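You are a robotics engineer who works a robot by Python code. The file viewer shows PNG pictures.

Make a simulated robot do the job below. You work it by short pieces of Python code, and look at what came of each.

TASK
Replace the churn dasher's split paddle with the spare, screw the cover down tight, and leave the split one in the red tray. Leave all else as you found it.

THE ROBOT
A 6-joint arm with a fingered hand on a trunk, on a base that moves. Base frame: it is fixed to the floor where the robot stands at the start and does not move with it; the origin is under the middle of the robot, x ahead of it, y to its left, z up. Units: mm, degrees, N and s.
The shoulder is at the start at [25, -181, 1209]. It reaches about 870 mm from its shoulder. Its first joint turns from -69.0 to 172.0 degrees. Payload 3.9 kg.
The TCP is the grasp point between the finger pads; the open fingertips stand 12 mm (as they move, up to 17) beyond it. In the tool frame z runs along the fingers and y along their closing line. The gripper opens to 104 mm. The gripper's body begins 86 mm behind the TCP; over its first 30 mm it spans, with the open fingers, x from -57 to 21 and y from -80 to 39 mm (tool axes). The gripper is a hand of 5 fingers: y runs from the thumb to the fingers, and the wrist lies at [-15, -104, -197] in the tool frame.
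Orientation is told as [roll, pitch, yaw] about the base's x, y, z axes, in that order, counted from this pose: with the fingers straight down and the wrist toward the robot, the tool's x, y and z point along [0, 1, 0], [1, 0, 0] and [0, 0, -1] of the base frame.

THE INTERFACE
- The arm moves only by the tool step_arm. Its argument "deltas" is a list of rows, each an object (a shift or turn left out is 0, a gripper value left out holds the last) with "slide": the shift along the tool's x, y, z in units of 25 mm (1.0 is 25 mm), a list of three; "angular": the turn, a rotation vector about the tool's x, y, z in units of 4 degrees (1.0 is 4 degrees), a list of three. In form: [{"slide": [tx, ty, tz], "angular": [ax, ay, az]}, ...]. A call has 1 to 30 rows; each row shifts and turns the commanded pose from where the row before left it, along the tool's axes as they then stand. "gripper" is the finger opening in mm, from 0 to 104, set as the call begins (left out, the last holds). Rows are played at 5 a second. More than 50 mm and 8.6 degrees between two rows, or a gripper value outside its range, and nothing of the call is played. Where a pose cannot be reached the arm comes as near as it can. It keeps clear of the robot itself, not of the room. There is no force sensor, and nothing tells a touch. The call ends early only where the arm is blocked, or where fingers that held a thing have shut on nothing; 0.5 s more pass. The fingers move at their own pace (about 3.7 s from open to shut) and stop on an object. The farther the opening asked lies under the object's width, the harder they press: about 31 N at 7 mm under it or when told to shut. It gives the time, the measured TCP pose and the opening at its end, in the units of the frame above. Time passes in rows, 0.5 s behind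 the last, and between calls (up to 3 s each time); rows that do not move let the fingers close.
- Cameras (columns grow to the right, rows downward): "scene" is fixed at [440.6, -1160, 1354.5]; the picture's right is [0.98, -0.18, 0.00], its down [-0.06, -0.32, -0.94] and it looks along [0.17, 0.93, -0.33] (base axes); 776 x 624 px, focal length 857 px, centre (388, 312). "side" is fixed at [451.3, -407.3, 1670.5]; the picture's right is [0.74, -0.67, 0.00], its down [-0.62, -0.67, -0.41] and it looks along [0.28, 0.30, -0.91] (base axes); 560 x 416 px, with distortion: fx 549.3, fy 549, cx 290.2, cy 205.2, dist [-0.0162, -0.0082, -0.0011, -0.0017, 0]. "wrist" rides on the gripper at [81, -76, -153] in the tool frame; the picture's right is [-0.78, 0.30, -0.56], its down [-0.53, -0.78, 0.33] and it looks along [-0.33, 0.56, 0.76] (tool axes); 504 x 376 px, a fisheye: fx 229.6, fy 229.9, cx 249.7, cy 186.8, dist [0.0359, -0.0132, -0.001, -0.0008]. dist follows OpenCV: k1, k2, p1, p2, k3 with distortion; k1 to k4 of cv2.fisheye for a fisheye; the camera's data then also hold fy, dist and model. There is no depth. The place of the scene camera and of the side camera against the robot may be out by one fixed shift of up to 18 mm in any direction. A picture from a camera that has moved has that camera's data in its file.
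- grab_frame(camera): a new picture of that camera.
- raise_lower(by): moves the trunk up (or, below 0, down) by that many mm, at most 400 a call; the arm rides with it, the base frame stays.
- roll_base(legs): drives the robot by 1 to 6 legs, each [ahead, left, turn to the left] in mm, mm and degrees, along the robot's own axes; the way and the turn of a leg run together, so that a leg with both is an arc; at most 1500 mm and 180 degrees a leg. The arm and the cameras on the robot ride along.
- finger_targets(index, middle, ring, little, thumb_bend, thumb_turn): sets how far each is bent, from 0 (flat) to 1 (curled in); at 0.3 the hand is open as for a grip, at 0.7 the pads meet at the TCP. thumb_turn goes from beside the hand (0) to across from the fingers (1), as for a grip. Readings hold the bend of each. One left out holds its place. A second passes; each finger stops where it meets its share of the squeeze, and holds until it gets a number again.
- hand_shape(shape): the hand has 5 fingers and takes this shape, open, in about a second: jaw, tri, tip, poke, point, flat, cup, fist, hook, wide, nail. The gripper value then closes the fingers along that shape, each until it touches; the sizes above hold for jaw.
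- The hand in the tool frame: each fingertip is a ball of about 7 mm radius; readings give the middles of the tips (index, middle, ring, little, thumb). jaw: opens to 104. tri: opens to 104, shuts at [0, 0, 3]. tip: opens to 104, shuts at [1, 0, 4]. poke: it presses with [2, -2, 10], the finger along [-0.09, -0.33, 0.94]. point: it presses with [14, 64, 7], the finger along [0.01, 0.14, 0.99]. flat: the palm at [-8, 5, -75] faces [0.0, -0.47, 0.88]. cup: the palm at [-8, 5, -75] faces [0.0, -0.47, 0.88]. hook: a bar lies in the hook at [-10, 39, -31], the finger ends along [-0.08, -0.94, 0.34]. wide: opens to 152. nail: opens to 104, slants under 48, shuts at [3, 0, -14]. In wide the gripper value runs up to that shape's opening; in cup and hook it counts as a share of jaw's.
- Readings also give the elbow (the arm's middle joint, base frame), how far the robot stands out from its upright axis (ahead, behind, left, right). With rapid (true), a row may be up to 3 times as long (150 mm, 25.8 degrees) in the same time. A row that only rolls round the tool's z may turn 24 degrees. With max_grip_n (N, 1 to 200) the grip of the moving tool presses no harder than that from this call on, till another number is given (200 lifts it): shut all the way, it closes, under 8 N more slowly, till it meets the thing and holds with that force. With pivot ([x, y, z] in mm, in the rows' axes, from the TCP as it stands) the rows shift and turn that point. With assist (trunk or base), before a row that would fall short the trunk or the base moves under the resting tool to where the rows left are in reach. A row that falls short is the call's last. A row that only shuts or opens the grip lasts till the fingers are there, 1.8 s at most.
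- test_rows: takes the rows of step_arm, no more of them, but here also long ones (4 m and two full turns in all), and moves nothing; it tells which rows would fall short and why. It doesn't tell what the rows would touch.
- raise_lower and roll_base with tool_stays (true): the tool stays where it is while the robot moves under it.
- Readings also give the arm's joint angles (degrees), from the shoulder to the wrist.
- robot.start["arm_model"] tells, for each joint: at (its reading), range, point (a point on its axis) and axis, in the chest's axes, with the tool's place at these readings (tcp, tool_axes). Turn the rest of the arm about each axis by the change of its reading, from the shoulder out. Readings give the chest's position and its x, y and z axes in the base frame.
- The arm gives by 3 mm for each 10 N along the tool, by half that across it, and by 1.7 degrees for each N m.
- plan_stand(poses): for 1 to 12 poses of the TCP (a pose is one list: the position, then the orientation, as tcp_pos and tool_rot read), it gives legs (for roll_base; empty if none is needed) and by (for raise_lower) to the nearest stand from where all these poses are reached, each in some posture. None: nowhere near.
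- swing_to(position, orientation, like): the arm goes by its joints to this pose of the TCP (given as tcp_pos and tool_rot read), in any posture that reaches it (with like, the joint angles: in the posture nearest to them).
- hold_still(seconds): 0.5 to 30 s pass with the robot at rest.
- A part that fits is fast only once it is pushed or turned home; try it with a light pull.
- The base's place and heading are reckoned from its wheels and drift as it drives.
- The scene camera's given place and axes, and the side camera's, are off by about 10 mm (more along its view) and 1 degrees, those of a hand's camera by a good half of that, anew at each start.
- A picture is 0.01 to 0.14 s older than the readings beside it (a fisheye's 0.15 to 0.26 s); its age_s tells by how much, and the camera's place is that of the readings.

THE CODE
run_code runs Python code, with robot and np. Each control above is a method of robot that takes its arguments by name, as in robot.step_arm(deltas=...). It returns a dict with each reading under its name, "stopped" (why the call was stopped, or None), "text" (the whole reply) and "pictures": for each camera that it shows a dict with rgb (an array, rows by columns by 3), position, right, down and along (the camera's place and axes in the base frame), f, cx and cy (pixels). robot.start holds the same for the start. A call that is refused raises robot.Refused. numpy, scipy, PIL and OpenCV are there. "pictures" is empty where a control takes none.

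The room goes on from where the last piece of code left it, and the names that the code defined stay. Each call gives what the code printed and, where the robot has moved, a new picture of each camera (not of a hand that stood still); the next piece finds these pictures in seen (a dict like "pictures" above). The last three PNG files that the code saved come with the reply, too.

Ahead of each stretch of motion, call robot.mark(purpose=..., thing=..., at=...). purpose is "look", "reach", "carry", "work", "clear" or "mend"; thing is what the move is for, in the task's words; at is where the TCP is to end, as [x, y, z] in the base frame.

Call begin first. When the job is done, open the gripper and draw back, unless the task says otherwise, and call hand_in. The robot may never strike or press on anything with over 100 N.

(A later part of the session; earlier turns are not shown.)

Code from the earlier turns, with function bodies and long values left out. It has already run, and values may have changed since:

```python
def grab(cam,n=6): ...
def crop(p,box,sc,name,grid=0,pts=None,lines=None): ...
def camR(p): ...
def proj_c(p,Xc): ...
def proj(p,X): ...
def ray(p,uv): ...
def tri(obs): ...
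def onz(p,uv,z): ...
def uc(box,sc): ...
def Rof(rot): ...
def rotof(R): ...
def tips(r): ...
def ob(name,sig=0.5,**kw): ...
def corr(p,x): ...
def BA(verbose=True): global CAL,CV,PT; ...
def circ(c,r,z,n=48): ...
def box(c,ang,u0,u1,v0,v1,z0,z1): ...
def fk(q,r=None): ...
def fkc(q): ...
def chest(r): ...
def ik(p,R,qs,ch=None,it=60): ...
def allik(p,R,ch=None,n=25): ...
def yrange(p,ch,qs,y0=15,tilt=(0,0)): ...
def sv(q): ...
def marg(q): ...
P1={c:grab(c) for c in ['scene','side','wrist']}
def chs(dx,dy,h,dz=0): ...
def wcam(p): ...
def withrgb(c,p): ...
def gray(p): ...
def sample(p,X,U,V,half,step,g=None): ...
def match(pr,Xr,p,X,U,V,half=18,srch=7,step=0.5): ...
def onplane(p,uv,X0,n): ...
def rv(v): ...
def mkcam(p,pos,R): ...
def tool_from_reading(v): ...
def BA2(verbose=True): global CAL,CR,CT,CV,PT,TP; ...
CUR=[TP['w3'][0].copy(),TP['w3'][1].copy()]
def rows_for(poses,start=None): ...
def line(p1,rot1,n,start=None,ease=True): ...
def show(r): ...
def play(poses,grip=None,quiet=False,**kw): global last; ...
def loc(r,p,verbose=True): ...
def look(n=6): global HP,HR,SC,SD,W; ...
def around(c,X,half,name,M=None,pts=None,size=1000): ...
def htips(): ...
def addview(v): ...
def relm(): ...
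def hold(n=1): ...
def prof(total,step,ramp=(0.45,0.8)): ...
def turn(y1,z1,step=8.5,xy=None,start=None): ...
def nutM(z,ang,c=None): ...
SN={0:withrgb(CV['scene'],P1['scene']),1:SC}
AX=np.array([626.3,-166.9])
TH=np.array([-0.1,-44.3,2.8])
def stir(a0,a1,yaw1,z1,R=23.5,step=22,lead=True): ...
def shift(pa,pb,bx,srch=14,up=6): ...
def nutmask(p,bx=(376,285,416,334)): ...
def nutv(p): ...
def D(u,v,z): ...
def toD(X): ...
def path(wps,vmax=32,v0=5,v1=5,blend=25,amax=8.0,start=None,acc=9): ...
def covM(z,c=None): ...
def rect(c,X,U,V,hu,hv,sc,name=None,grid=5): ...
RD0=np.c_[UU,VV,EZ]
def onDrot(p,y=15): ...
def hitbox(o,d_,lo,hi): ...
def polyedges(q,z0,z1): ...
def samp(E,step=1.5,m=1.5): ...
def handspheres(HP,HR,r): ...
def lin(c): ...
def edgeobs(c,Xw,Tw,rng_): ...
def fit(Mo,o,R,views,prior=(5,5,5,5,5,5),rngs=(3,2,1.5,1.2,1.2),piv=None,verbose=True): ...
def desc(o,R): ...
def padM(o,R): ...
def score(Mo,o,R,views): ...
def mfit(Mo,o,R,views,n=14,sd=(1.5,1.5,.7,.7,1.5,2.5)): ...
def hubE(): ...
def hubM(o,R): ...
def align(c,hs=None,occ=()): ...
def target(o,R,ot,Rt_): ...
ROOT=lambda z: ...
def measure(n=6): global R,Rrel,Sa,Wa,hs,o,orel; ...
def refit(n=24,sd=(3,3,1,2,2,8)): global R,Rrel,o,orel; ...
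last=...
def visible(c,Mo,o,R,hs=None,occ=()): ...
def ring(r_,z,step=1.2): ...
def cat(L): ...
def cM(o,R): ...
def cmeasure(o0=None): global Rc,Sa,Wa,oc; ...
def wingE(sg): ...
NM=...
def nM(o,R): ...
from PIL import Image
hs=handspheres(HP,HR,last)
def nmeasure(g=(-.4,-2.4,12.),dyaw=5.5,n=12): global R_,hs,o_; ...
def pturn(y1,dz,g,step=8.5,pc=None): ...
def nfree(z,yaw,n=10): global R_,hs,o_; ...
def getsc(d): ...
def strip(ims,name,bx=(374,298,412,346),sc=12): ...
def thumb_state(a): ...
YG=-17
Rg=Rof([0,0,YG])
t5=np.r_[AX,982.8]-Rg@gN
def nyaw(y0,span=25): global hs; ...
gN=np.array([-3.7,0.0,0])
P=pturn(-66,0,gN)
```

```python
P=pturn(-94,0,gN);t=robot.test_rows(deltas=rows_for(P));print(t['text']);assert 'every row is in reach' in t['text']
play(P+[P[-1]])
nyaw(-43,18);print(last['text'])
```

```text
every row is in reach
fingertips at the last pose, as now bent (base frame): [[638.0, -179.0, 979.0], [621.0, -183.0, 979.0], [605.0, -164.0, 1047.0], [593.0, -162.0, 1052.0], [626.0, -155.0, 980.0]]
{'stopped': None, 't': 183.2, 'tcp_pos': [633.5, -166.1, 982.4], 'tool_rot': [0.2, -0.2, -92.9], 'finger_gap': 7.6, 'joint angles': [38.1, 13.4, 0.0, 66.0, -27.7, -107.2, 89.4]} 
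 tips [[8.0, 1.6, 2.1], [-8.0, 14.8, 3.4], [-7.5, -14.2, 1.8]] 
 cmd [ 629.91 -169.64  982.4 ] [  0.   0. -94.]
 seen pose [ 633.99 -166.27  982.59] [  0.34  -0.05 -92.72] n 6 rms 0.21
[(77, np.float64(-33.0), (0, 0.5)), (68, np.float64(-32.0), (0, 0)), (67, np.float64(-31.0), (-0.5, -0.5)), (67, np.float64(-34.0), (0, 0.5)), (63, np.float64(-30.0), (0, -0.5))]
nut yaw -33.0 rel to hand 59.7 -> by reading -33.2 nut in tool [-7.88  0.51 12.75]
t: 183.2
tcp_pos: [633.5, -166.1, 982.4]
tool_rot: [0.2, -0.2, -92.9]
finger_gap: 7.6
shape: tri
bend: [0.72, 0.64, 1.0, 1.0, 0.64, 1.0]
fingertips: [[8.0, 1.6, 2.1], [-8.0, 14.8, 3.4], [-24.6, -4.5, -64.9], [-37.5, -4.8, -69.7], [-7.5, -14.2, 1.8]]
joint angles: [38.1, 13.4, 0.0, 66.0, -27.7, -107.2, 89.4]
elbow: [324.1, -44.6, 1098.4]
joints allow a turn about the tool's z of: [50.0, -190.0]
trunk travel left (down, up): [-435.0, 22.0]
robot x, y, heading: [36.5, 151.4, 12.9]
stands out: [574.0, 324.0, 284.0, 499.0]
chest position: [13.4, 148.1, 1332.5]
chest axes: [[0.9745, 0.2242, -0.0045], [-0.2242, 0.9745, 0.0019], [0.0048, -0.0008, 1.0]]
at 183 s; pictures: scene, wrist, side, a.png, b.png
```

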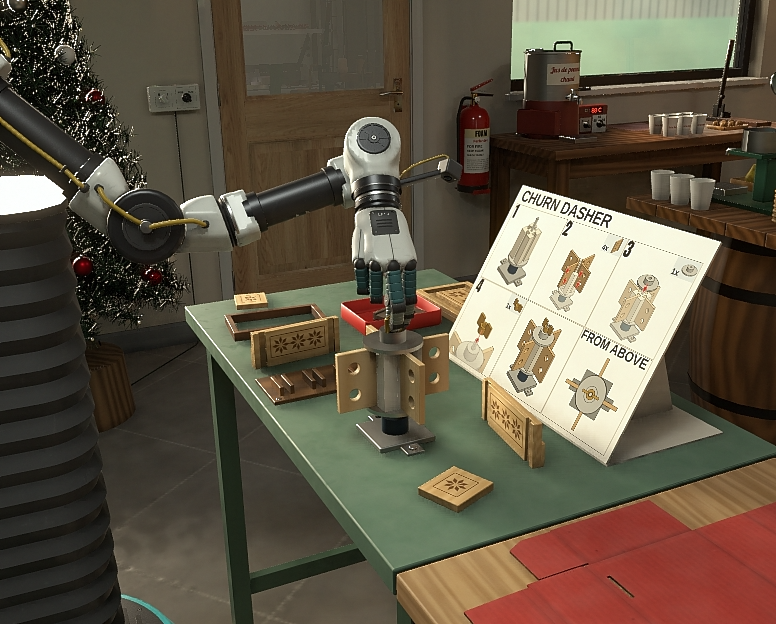

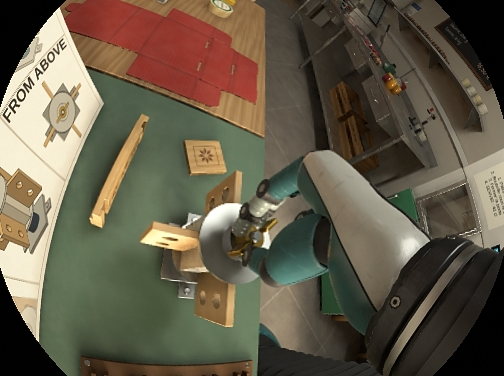

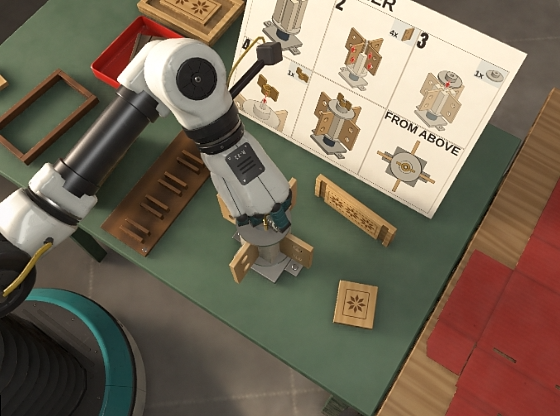

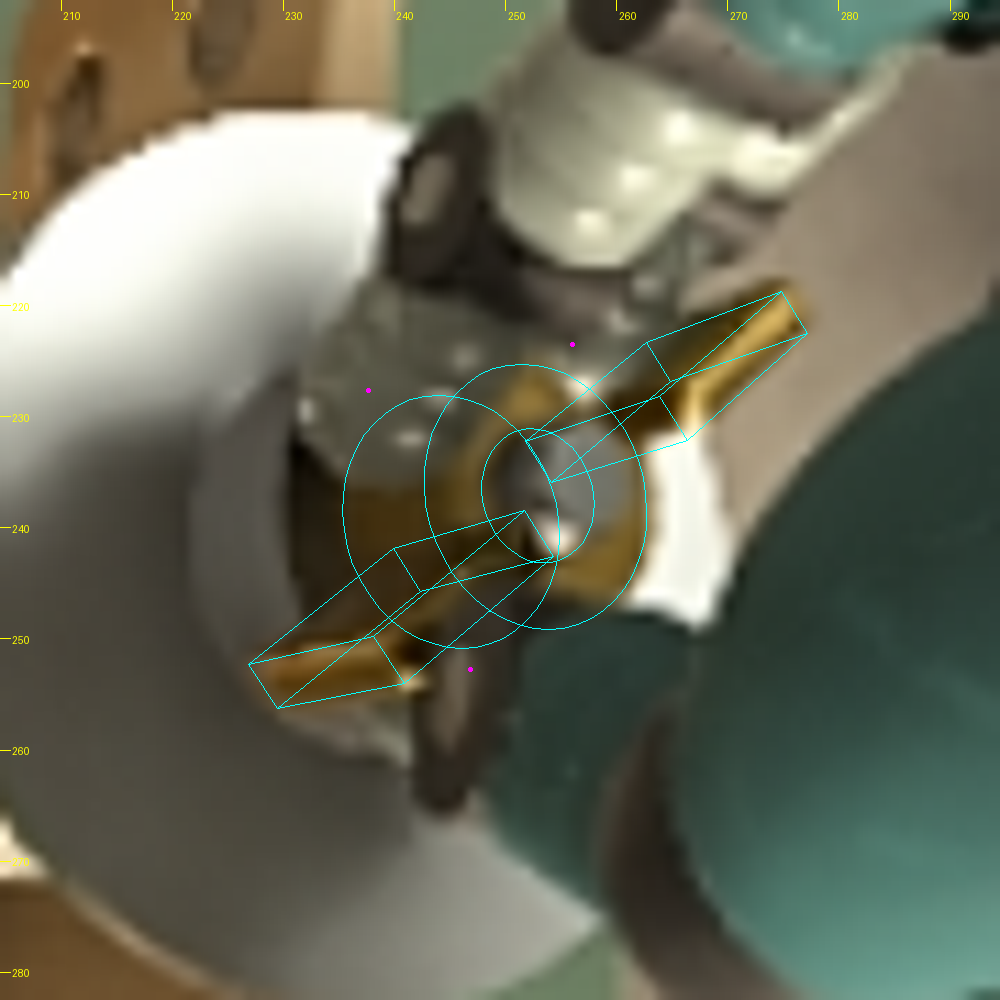

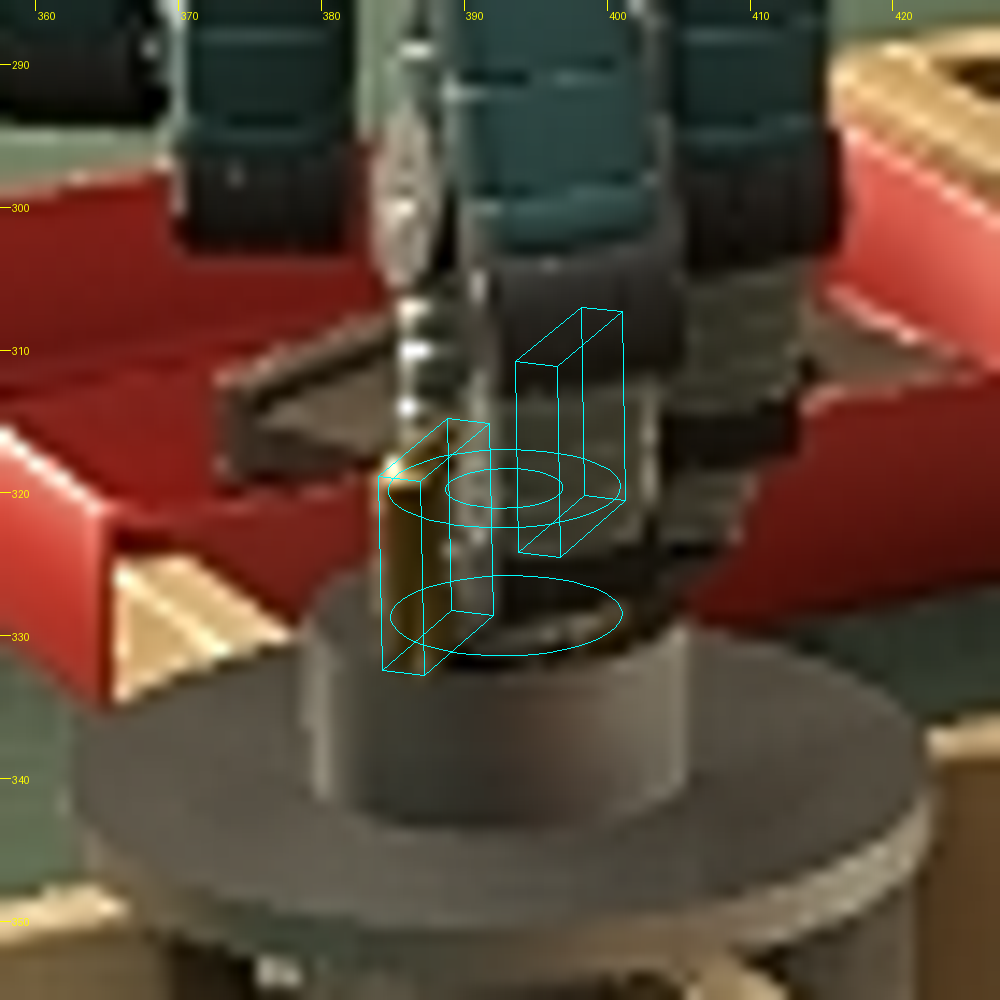

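```python
SCb,SDb=SC,SD
P=pturn(-103,0,gN,step=4.5);t=robot.test_rows(deltas=rows_for(P));print(t['text']);assert 'every row is in reach' in t['text']
play(P+[P[-1]])
nyaw(-35,8)
strip([SCb['rgb'],SC['rgb']],'c.png',bx=(374,305,412,340),sc=16)
for m in (SCb,SC): print(np.asarray(m['rgb'],float)[328:333,380:392].mean(0).round(0)[:,[0,2]].T)
```

```text
every row is in reach
fingertips at the last pose, as now bent (base frame): [[637.0, -174.0, 980.0], [618.0, -184.0, 978.0], [606.0, -161.0, 1047.0], [594.0, -157.0, 1052.0], [626.0, -155.0, 980.0]]
{'stopped': None, 't': 184.4, 'tcp_pos': [634.1, -167.4, 982.0], 'tool_rot': [0.5, -0.3, -101.2], 'finger_gap': 7.0, 'joint angles': [41.2, 13.1, 0.0, 60.5, -28.2, -109.8, 97.0]} 
 tips [[7.7, -0.2, 0.9], [-8.1, 15.9, 4.1], [-8.2, -14.4, 2.2]] 
 cmd [ 629.82 -170.21  982.4 ] [   0.    0. -103.]
 seen pose [ 635.26 -167.08  982.61] [   0.55   -0.25 -100.36] n 4 rms 0.24
[(63, np.float64(-35.0), (-0.5, 0)), (63, np.float64(-36.0), (-0.5, 0)), (56, np.float64(-37.0), (-0.5, 0)), (54, np.float64(-31.0), (-0.5, 0)), (50, np.float64(-34.0), (-0.5, 0))]
nut yaw -35.0 rel to hand 65.4 -> by reading -35.8 nut in tool [-9.42  1.59 12.72]
[[104.  86.  79.  77.  88.  74.  52.  79.  57.  41.  43.  45.]
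 [ 77.  66.  61.  57.  61.  36.   6.  31.  15.  12.  27.  33.]]
[[102.  85.  76.  78.  79.  65.  72.  45.  63.  43.  46.  37.]
 [ 76.  66.  57.  53.  41.  17.  26.  10.  40.  26.  32.  25.]]
at 184 s; pictures: scene, wrist, side, a.png, b.png, c.png
```

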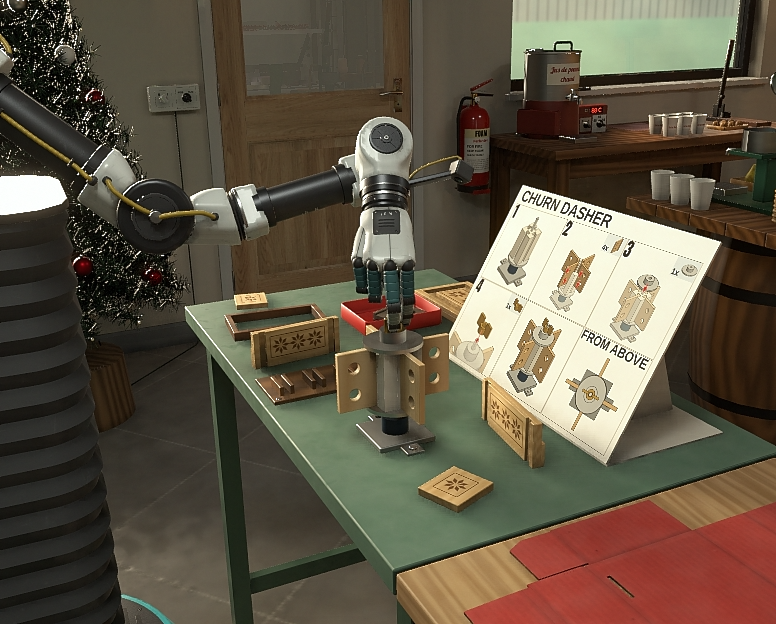

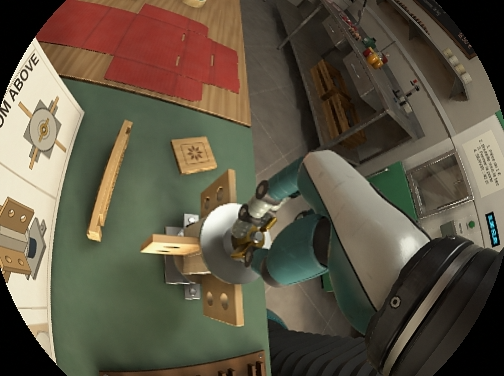

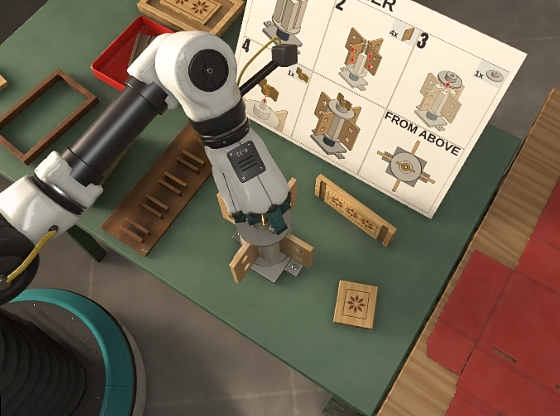

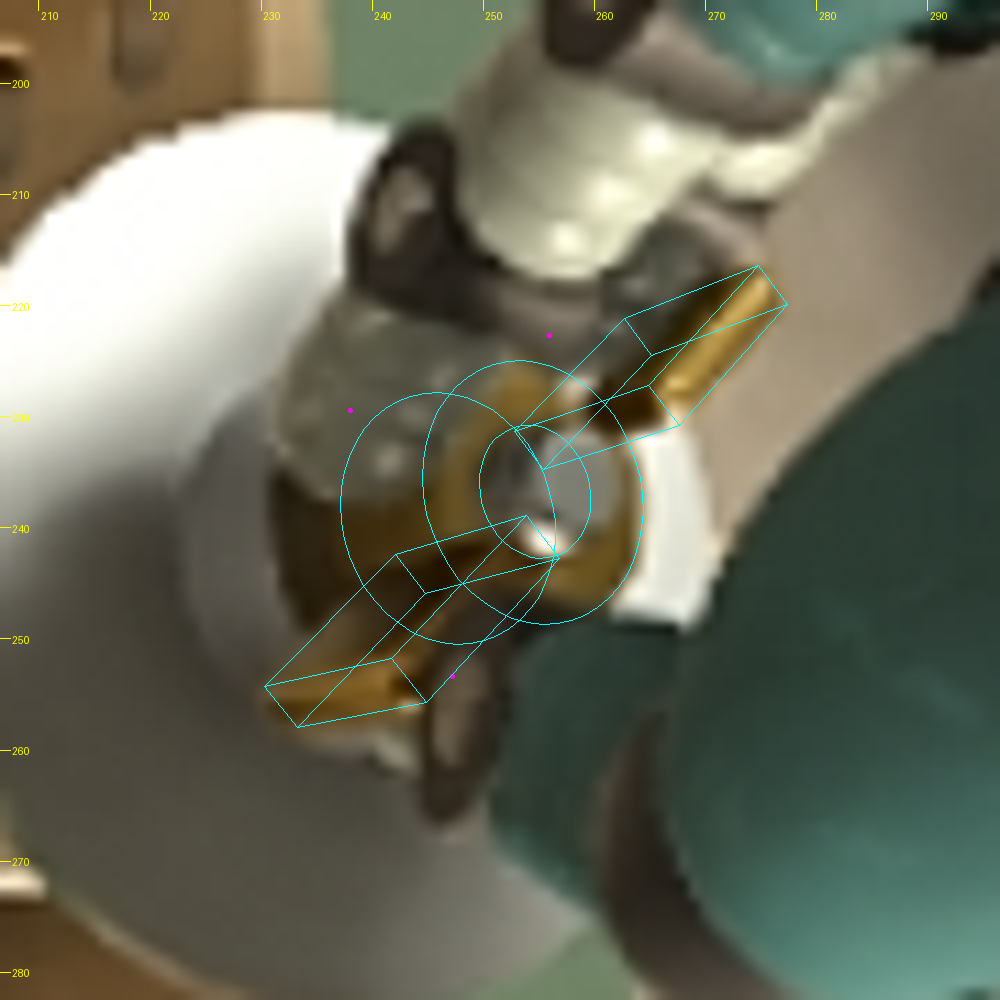

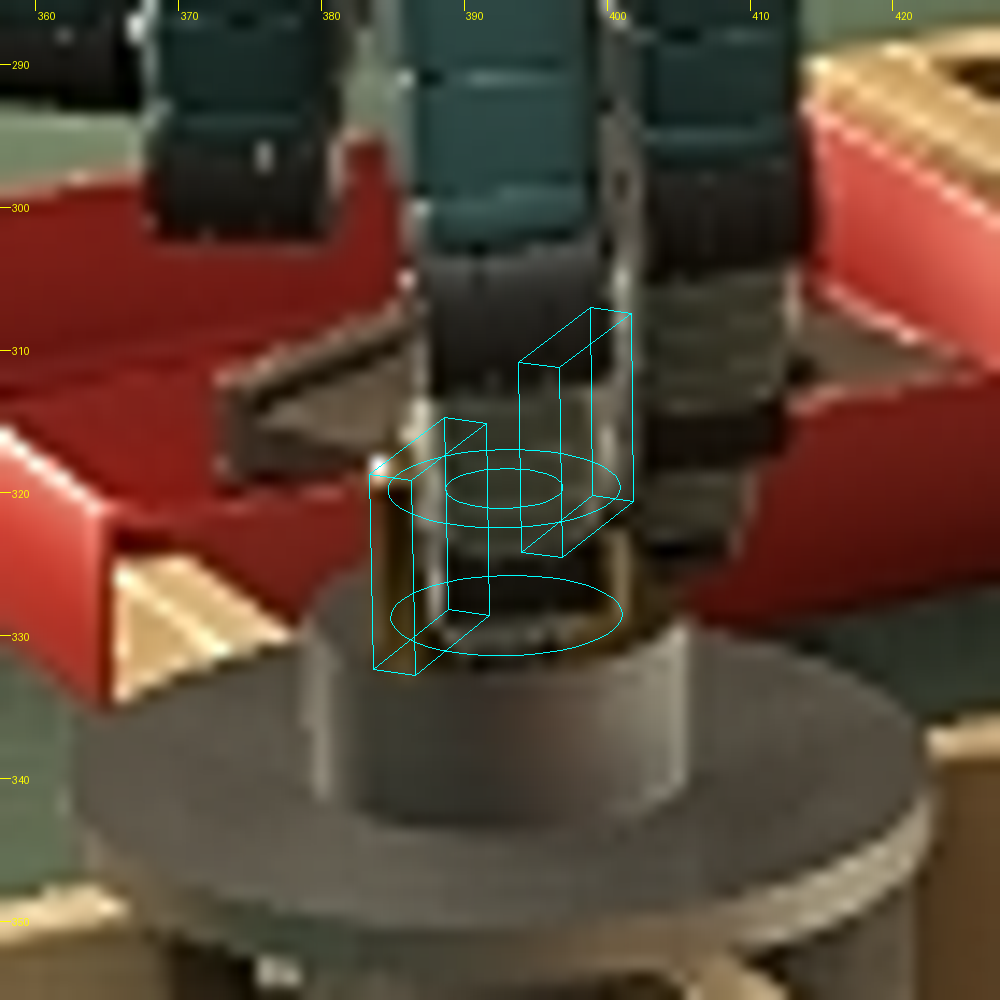

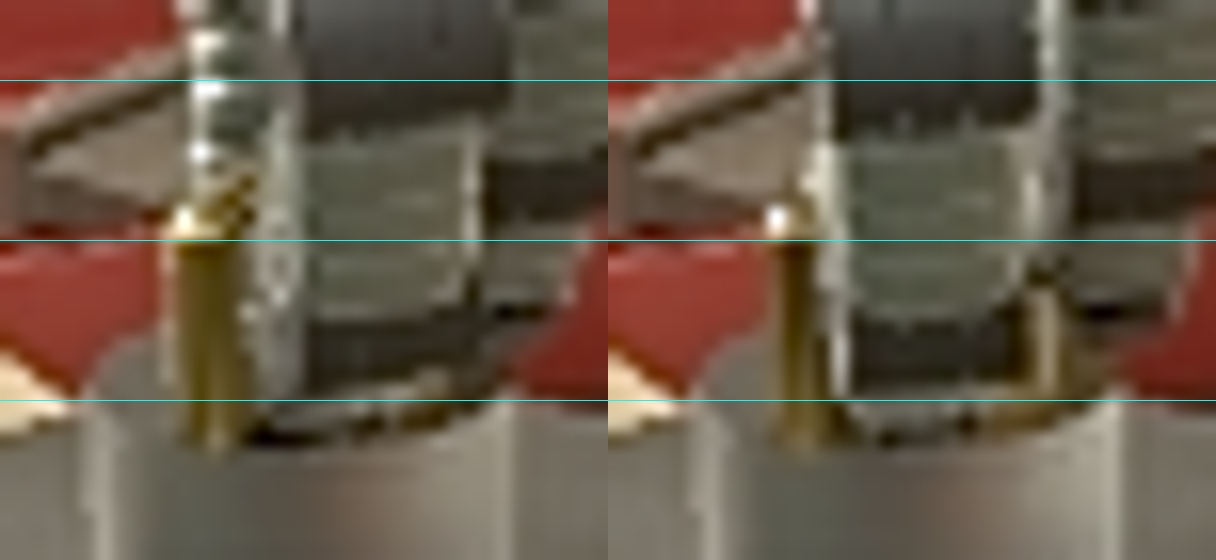

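```python
strip([SN[i]['rgb'] for i in range(3)],'a.png',bx=(362,285,422,346),sc=8)
for i in range(3):
    c=withrgb(CV['scene'],SN[i]);res=[]
    for y in range(0,180,2):
        res.append((score(NM,D(0,0,970),rv([0,0,y-15])@RD0,[(c,(np.array([[0,0,0.]]),np.array([1.])),[])]),y))
    res.sort(reverse=True);print(i,[(int(s),y) for s,y in res[:5]])
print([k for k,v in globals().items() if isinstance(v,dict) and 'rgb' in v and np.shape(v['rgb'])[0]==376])
```

```text
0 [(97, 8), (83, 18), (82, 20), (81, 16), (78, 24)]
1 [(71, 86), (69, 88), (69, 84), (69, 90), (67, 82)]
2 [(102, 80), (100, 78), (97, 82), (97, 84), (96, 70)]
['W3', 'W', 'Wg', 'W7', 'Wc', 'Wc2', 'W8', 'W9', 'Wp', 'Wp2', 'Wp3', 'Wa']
at 184 s; pictures: a.png
```

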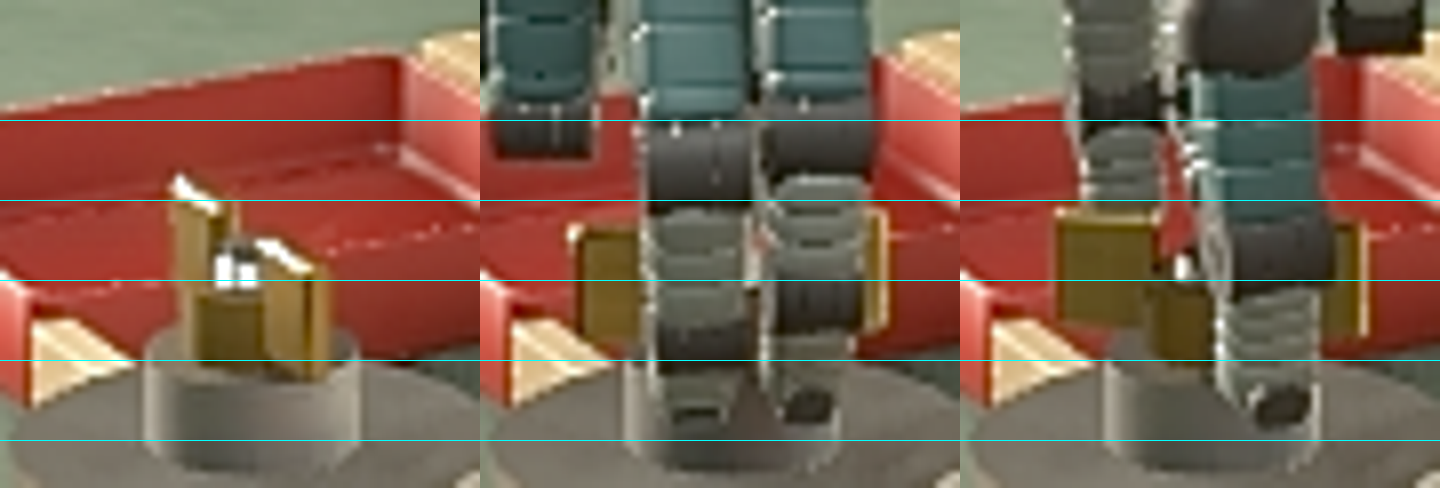

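```python
SCc=SC
P=pturn(-80,1.5,gN,step=7)
P2=path([(np.r_[P[-1][0][:2],1025],[0,0,-62])],vmax=20,start=P[-1])
print([round(rotof(p[1])[2]) for p in P+P2])
robot.mark(purpose='clear',thing='wing nut of the cover',at=P2[-1][0].round(1).tolist())
play(P+P2+[P2[-1]],grip=60)
nyaw(-33,10)
strip([SCb['rgb'],SCc['rgb'],SC['rgb']],'c.png',bx=(374,300,412,346),sc=12)
for m in (SCb,SCc,SC): print(np.asarray(m['rgb'],float)[328:333,380:392].mean(0).round(0)[:,[0,2]].T)
```

```text
[-100, -95, -88, -83, -80, -77, -71, -65, -62]
{'stopped': None, 't': 186.6, 'tcp_pos': [629.4, -170.0, 1023.8], 'tool_rot': [-0.3, -0.1, -61.7], 'finger_gap': 60.4, 'joint angles': [30.5, 18.1, 0.0, 86.7, -19.0, -102.4, 60.5]} 
 tips [[7.8, 36.7, 3.5], [-8.4, 36.6, 4.2], [0.3, -38.4, 2.9]] 
 cmd [ 629.86 -168.74 1025.  ] [  0.   0. -62.]
 seen pose [ 630.16 -169.79 1024.22] [ -0.03   0.05 -62.01] n 10 rms 0.12
[(90, np.float64(-34.0), (-1, -1)), (84, np.float64(-35.0), (-1, -1)), (79, np.float64(-37.0), (-0.5, -1)), (78, np.float64(-36.0), (-1, -0.5)), (78, np.float64(-31.0), (-1, -1))]
nut yaw -34.0 rel to hand 28.0 -> by reading -33.7 nut in tool [-3.22 -3.57 54.42]
[[104.  86.  79.  77.  88.  74.  52.  79.  57.  41.  43.  45.]
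 [ 77.  66.  61.  57.  61.  36.   6.  31.  15.  12.  27.  33.]]
[[102.  85.  76.  78.  79.  65.  72.  45.  63.  43.  46.  37.]
 [ 76.  66.  57.  53.  41.  17.  26.  10.  40.  26.  32.  25.]]
[[109.  84.  77.  79.  84.  69. 120. 126. 114. 102.  77.  66.]
 [ 83.  64.  57.  50.  37.   6.  44.  48.  43.  41.  27.  25.]]
at 187 s; pictures: scene, wrist, side, a.png, b.png, c.png
```

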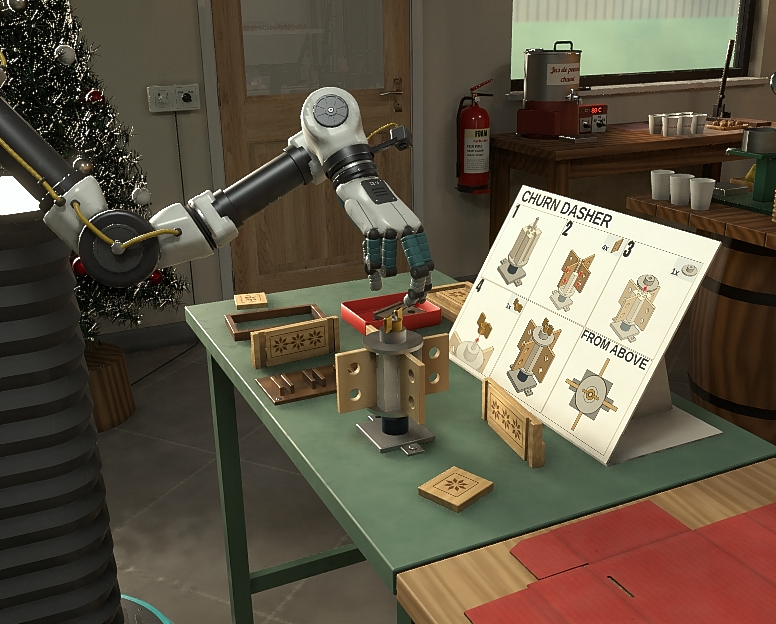

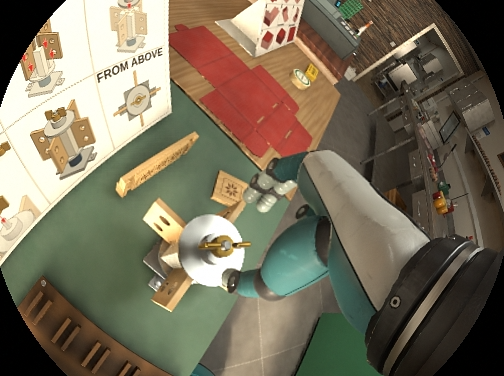

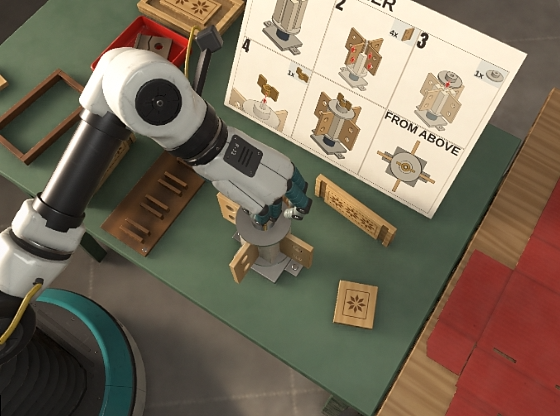

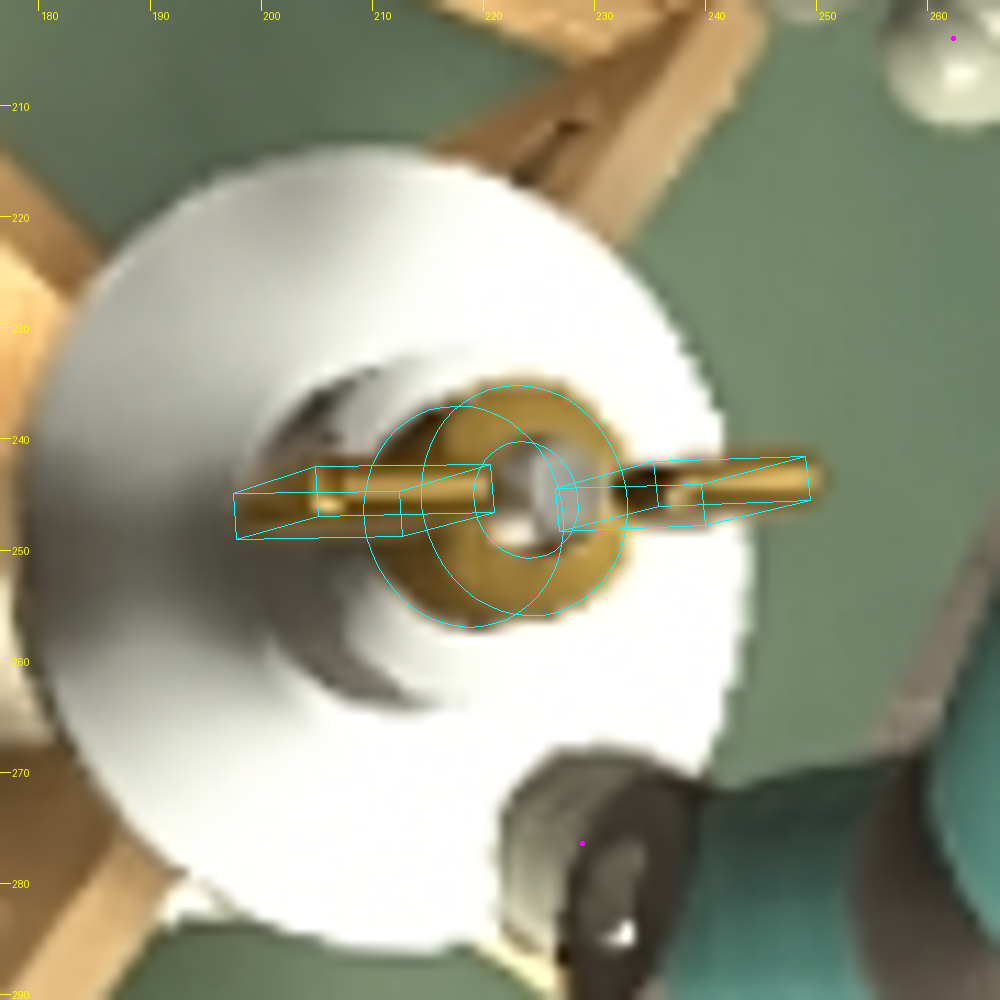

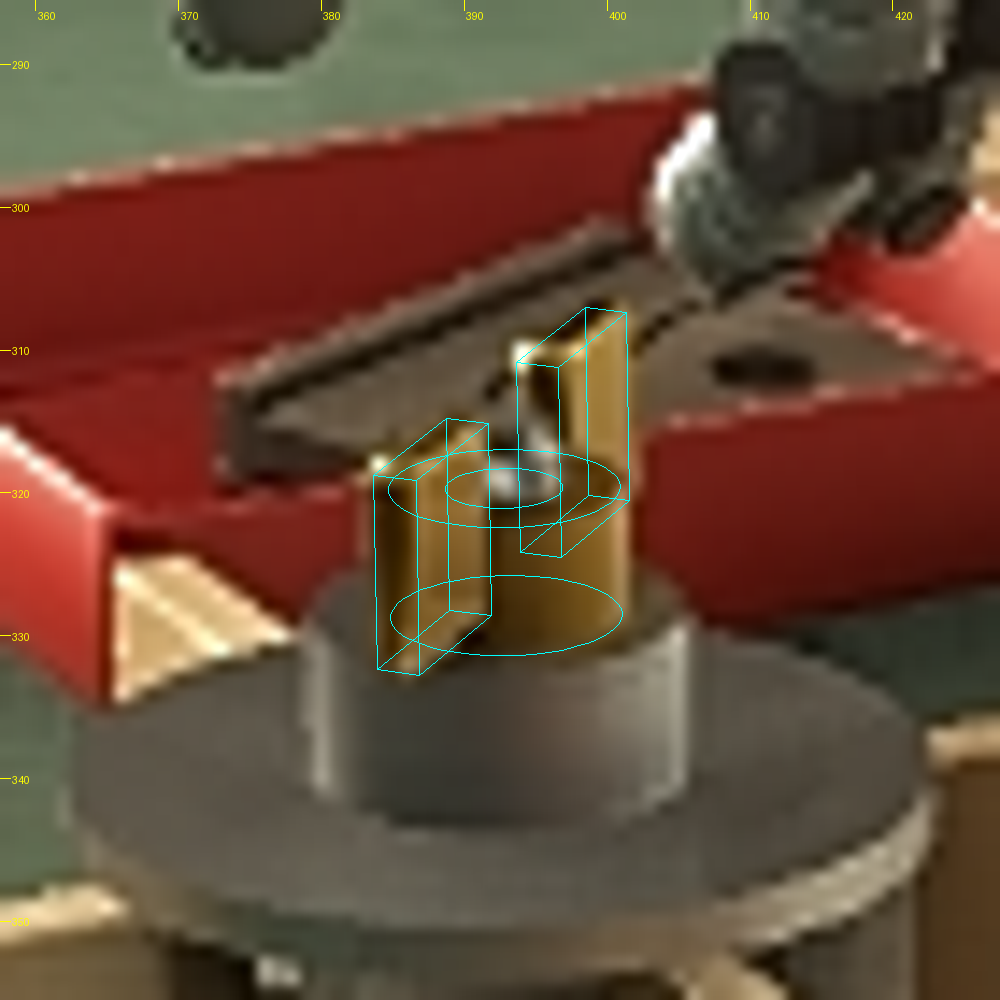

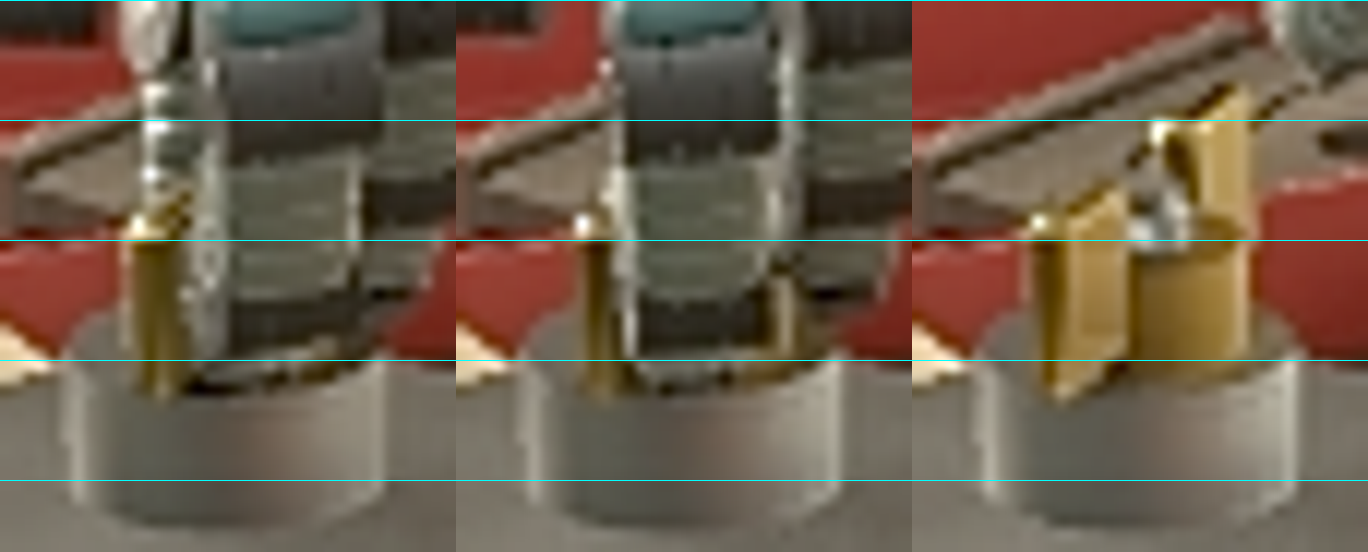

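```python
e=np.array([520.,-205.,1105.])
P=path([(CUR[0]+[-12,-4,32],[0,0,-55]),(e,[0,0,-25])],vmax=30)
t=robot.test_rows(deltas=rows_for(P));print(t['text']);assert 'every row is in reach' in t['text']
robot.mark(purpose='clear',thing='churn dasher',at=e.tolist())
play(P,grip=90)
SC=withrgb(CV['scene'],grab('scene',8));SD=withrgb(CV['side'],grab('side',8))
strip([getsc(P1),SC['rgb']],'a.png',bx=(325,290,460,465),sc=5)
s0=robot.start['pictures']
def pair(a,b,bx,sc,name):
    w,h=int((bx[2]-bx[0])*sc),int((bx[3]-bx[1])*sc);o=Image.new('RGB',(w,2*h))
    for i,m in enumerate((a,b)): o.paste(Image.fromarray(np.asarray(m).astype(np.uint8)).crop(bx).resize((w,h),Image.LANCZOS),(0,i*h))
    o.save(name)
pair(s0['scene']['rgb'],SC['rgb'],(170,170,776,560),1.7,'b.png');pair(s0['side']['rgb'],SD['rgb'],(0,0,560,380),1.7,'c.png')
```

```text
would fall short: row 7, 8 (row 7: the arm can't take that pose from this posture; short by 15.0 mm and 4.0 degrees; the last pose is in reach with the trunk moved by -250.0 mm; with assist the robot looks for a place from which the rows are in reach)
fingertips at the last pose, as now bent (base frame): [[557.0, -214.0, 1100.0], [549.0, -229.0, 1100.0], [503.0, -225.0, 1159.0], [497.0, -235.0, 1166.0], [485.0, -190.0, 1101.0]]
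Traceback (most recent call last):
  File "code91", line 3, in <module>
    t=robot.test_rows(deltas=rows_for(P));print(t['text']);assert 'every row is in reach' in t['text']
                                                                  ^^^^^^^^^^^^^^^^^^^^^^^^^^^^^^^^^^^^
AssertionError
at 187 s; pictures: scene, wrist, side
```

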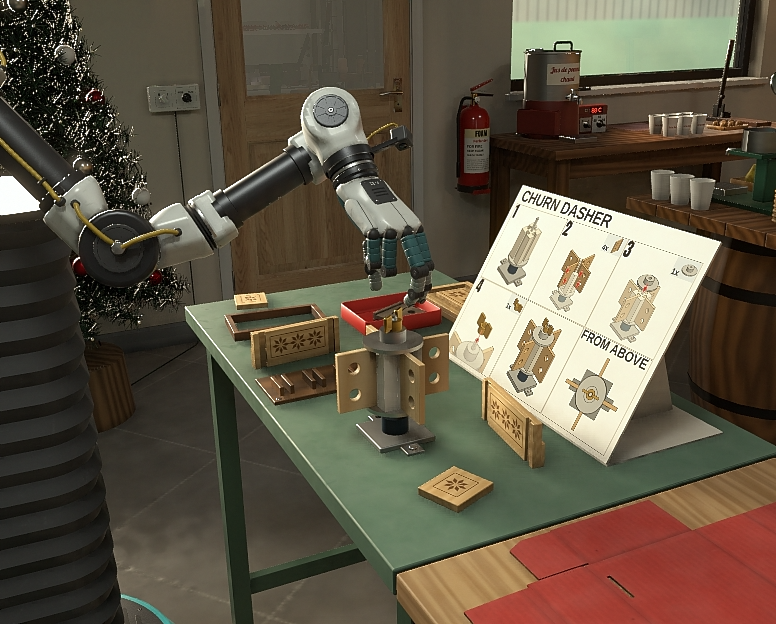

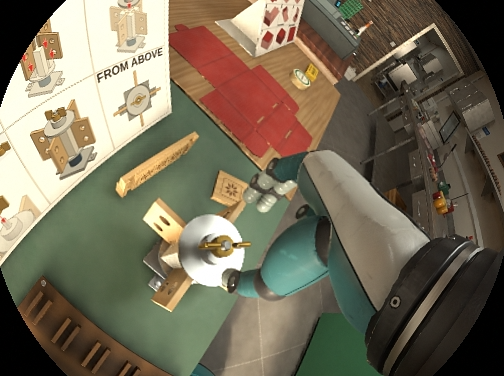

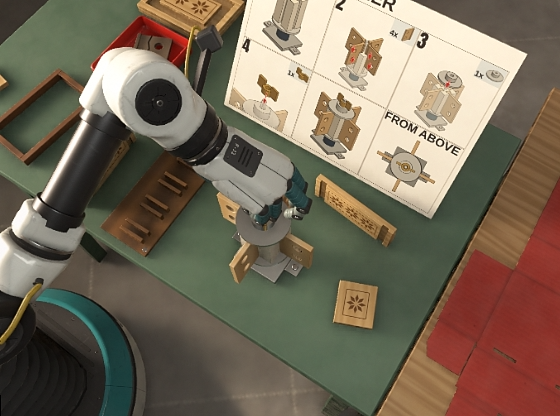

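```python
ok=None
for e,r in [([505.,-250.,1070.],[0,-15,-30]),([515.,-250.,1065.],[0,-20,-35]),([530.,-270.,1065.],[0,0,-30])]:
    P=path([(CUR[0]+[-10,-6,22],[0,0,-57]),(np.array(e),r)],vmax=30)
    t=robot.test_rows(deltas=rows_for(P));print(t['text'])
    if 'every row is in reach' in t['text']: ok=e;break
assert ok
robot.mark(purpose='clear',thing='churn dasher',at=ok)
play(P,grip=90)
SC=withrgb(CV['scene'],grab('scene',8));SD=withrgb(CV['side'],grab('side',8))
strip([getsc(P1),SC['rgb']],'a.png',bx=(325,290,460,465),sc=5)
s0=robot.start['pictures']
def pair(a,b,bx,sc,name):
    w,h=int((bx[2]-bx[0])*sc),int((bx[3]-bx[1])*sc);o=Image.new('RGB',(w,2*h))
    for i,m in enumerate((a,b)): o.paste(Image.fromarray(np.asarray(m).astype(np.uint8)).crop(bx).resize((w,h),Image.LANCZOS),(0,i*h))
    o.save(name)
pair(s0['scene']['rgb'],SC['rgb'],(170,170,776,560),1.7,'b.png');pair(s0['side']['rgb'],SD['rgb'],(0,0,560,380),1.7,'c.png')
```

```text
would fall short: row 6, 7, 8 (row 6: the arm can't take that pose from this posture; short by 14.0 mm and 3.0 degrees; the last pose is in reach with the trunk moved by -350.0 mm; with assist the robot looks for a place from which the rows are in reach)
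fingertips at the last pose, as now bent (base frame): [[541.0, -262.0, 1075.0], [532.0, -277.0, 1075.0], [474.0, -262.0, 1121.0], [466.0, -271.0, 1127.0], [474.0, -233.0, 1056.0]]
would fall short: row 7, 8 (row 7: the arm can't take that pose from this posture; short by 18.0 mm and 4.0 degrees; the last pose is in reach with the trunk moved by -400.0 mm; with assist the robot looks for a place from which the rows are in reach)
fingertips at the last pose, as now bent (base frame): [[549.0, -265.0, 1073.0], [539.0, -279.0, 1073.0], [480.0, -256.0, 1114.0], [470.0, -264.0, 1120.0], [486.0, -231.0, 1048.0]]
would fall short: row 6, 7, 8 (row 6: the arm can't take that pose from this posture; short by 6.0 mm and 1.0 degrees; the last pose is in reach with the trunk moved by -300.0 mm; with assist the robot looks for a place from which the rows are in reach)
fingertips at the last pose, as now bent (base frame): [[566.0, -282.0, 1060.0], [558.0, -297.0, 1060.0], [511.0, -289.0, 1119.0], [505.0, -299.0, 1126.0], [497.0, -252.0, 1061.0]]
Traceback (most recent call last):
  File "code92", line 6, in <module>
    assert ok
           ^^
AssertionError
at 187 s; pictures: scene, wrist, side
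```

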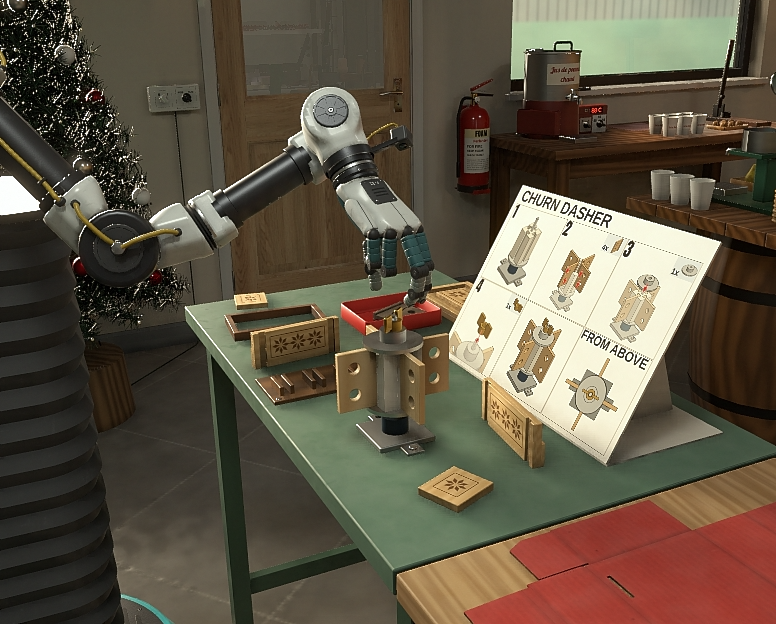

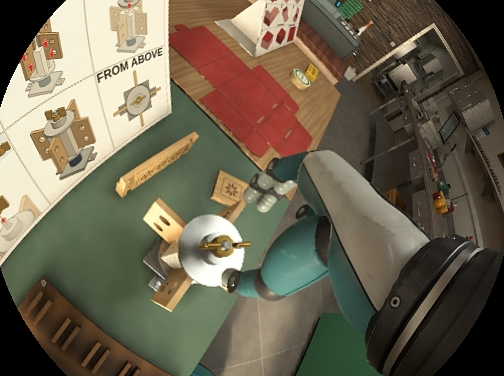

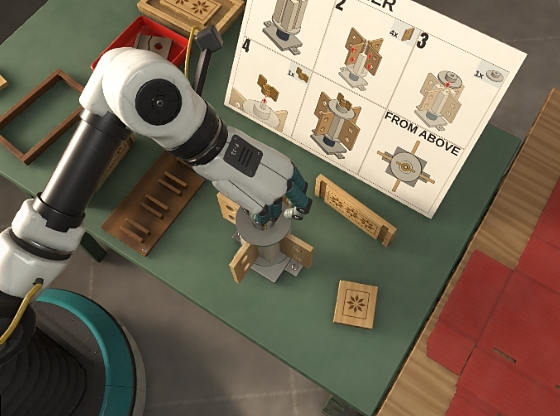

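```python
ok=None
for e,r in [([590.,-310.,1100.],[0,-10,-60]),([610.,-310.,1100.],[0,-10,-62]),([620.,-300.,1085.],[0,0,-55]),([620.,-330.,1060.],[0,0,-50])]:
    P=path([(CUR[0]+[-2,-8,22],[0,0,-62]),(np.array(e),r)],vmax=30)
    t=robot.test_rows(deltas=rows_for(P));print(t['text'])
    if 'every row is in reach' in t['text']: ok=e;break
assert ok
robot.mark(purpose='clear',thing='churn dasher',at=ok)
play(P,grip=90)
SC=withrgb(CV['scene'],grab('scene',8));SD=withrgb(CV['side'],grab('side',8))
strip([getsc(P1),SC['rgb']],'a.png',bx=(325,290,460,465),sc=5)
s0=robot.start['pictures']
def pair(a,b,bx,sc,name):
    w,h=int((bx[2]-bx[0])*sc),int((bx[3]-bx[1])*sc);o=Image.new('RGB',(w,2*h))
    for i,m in enumerate((a,b)): o.paste(Image.fromarray(np.asarray(m).astype(np.uint8)).crop(bx).resize((w,h),Image.LANCZOS),(0,i*h))
    o.save(name)
pair(s0['scene']['rgb'],SC['rgb'],(170,170,776,560),1.7,'b.png');pair(s0['side']['rgb'],SD['rgb'],(0,0,560,380),1.7,'c.png')
```

```text
every row is in reach
fingertips at the last pose, as now bent (base frame): [[616.0, -338.0, 1102.0], [601.0, -347.0, 1102.0], [560.0, -309.0, 1152.0], [549.0, -313.0, 1159.0], [572.0, -279.0, 1090.0]]
{'stopped': None, 't': 188.7, 'tcp_pos': [591.1, -309.7, 1099.0], 'tool_rot': [-0.3, -10.2, -59.7], 'finger_gap': 90.9, 'joint angles': [17.7, 46.7, 0.0, 100.8, 1.9, -100.8, 65.6]} 
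 tips [[8.7, 51.8, 4.2], [-9.0, 51.5, 4.3], [0.0, -53.9, 3.0]] 
 cmd [ 590. -310. 1100.] [  0. -10. -60.]
at 189 s; pictures: scene, wrist, side, a.png, b.png, c.png
```

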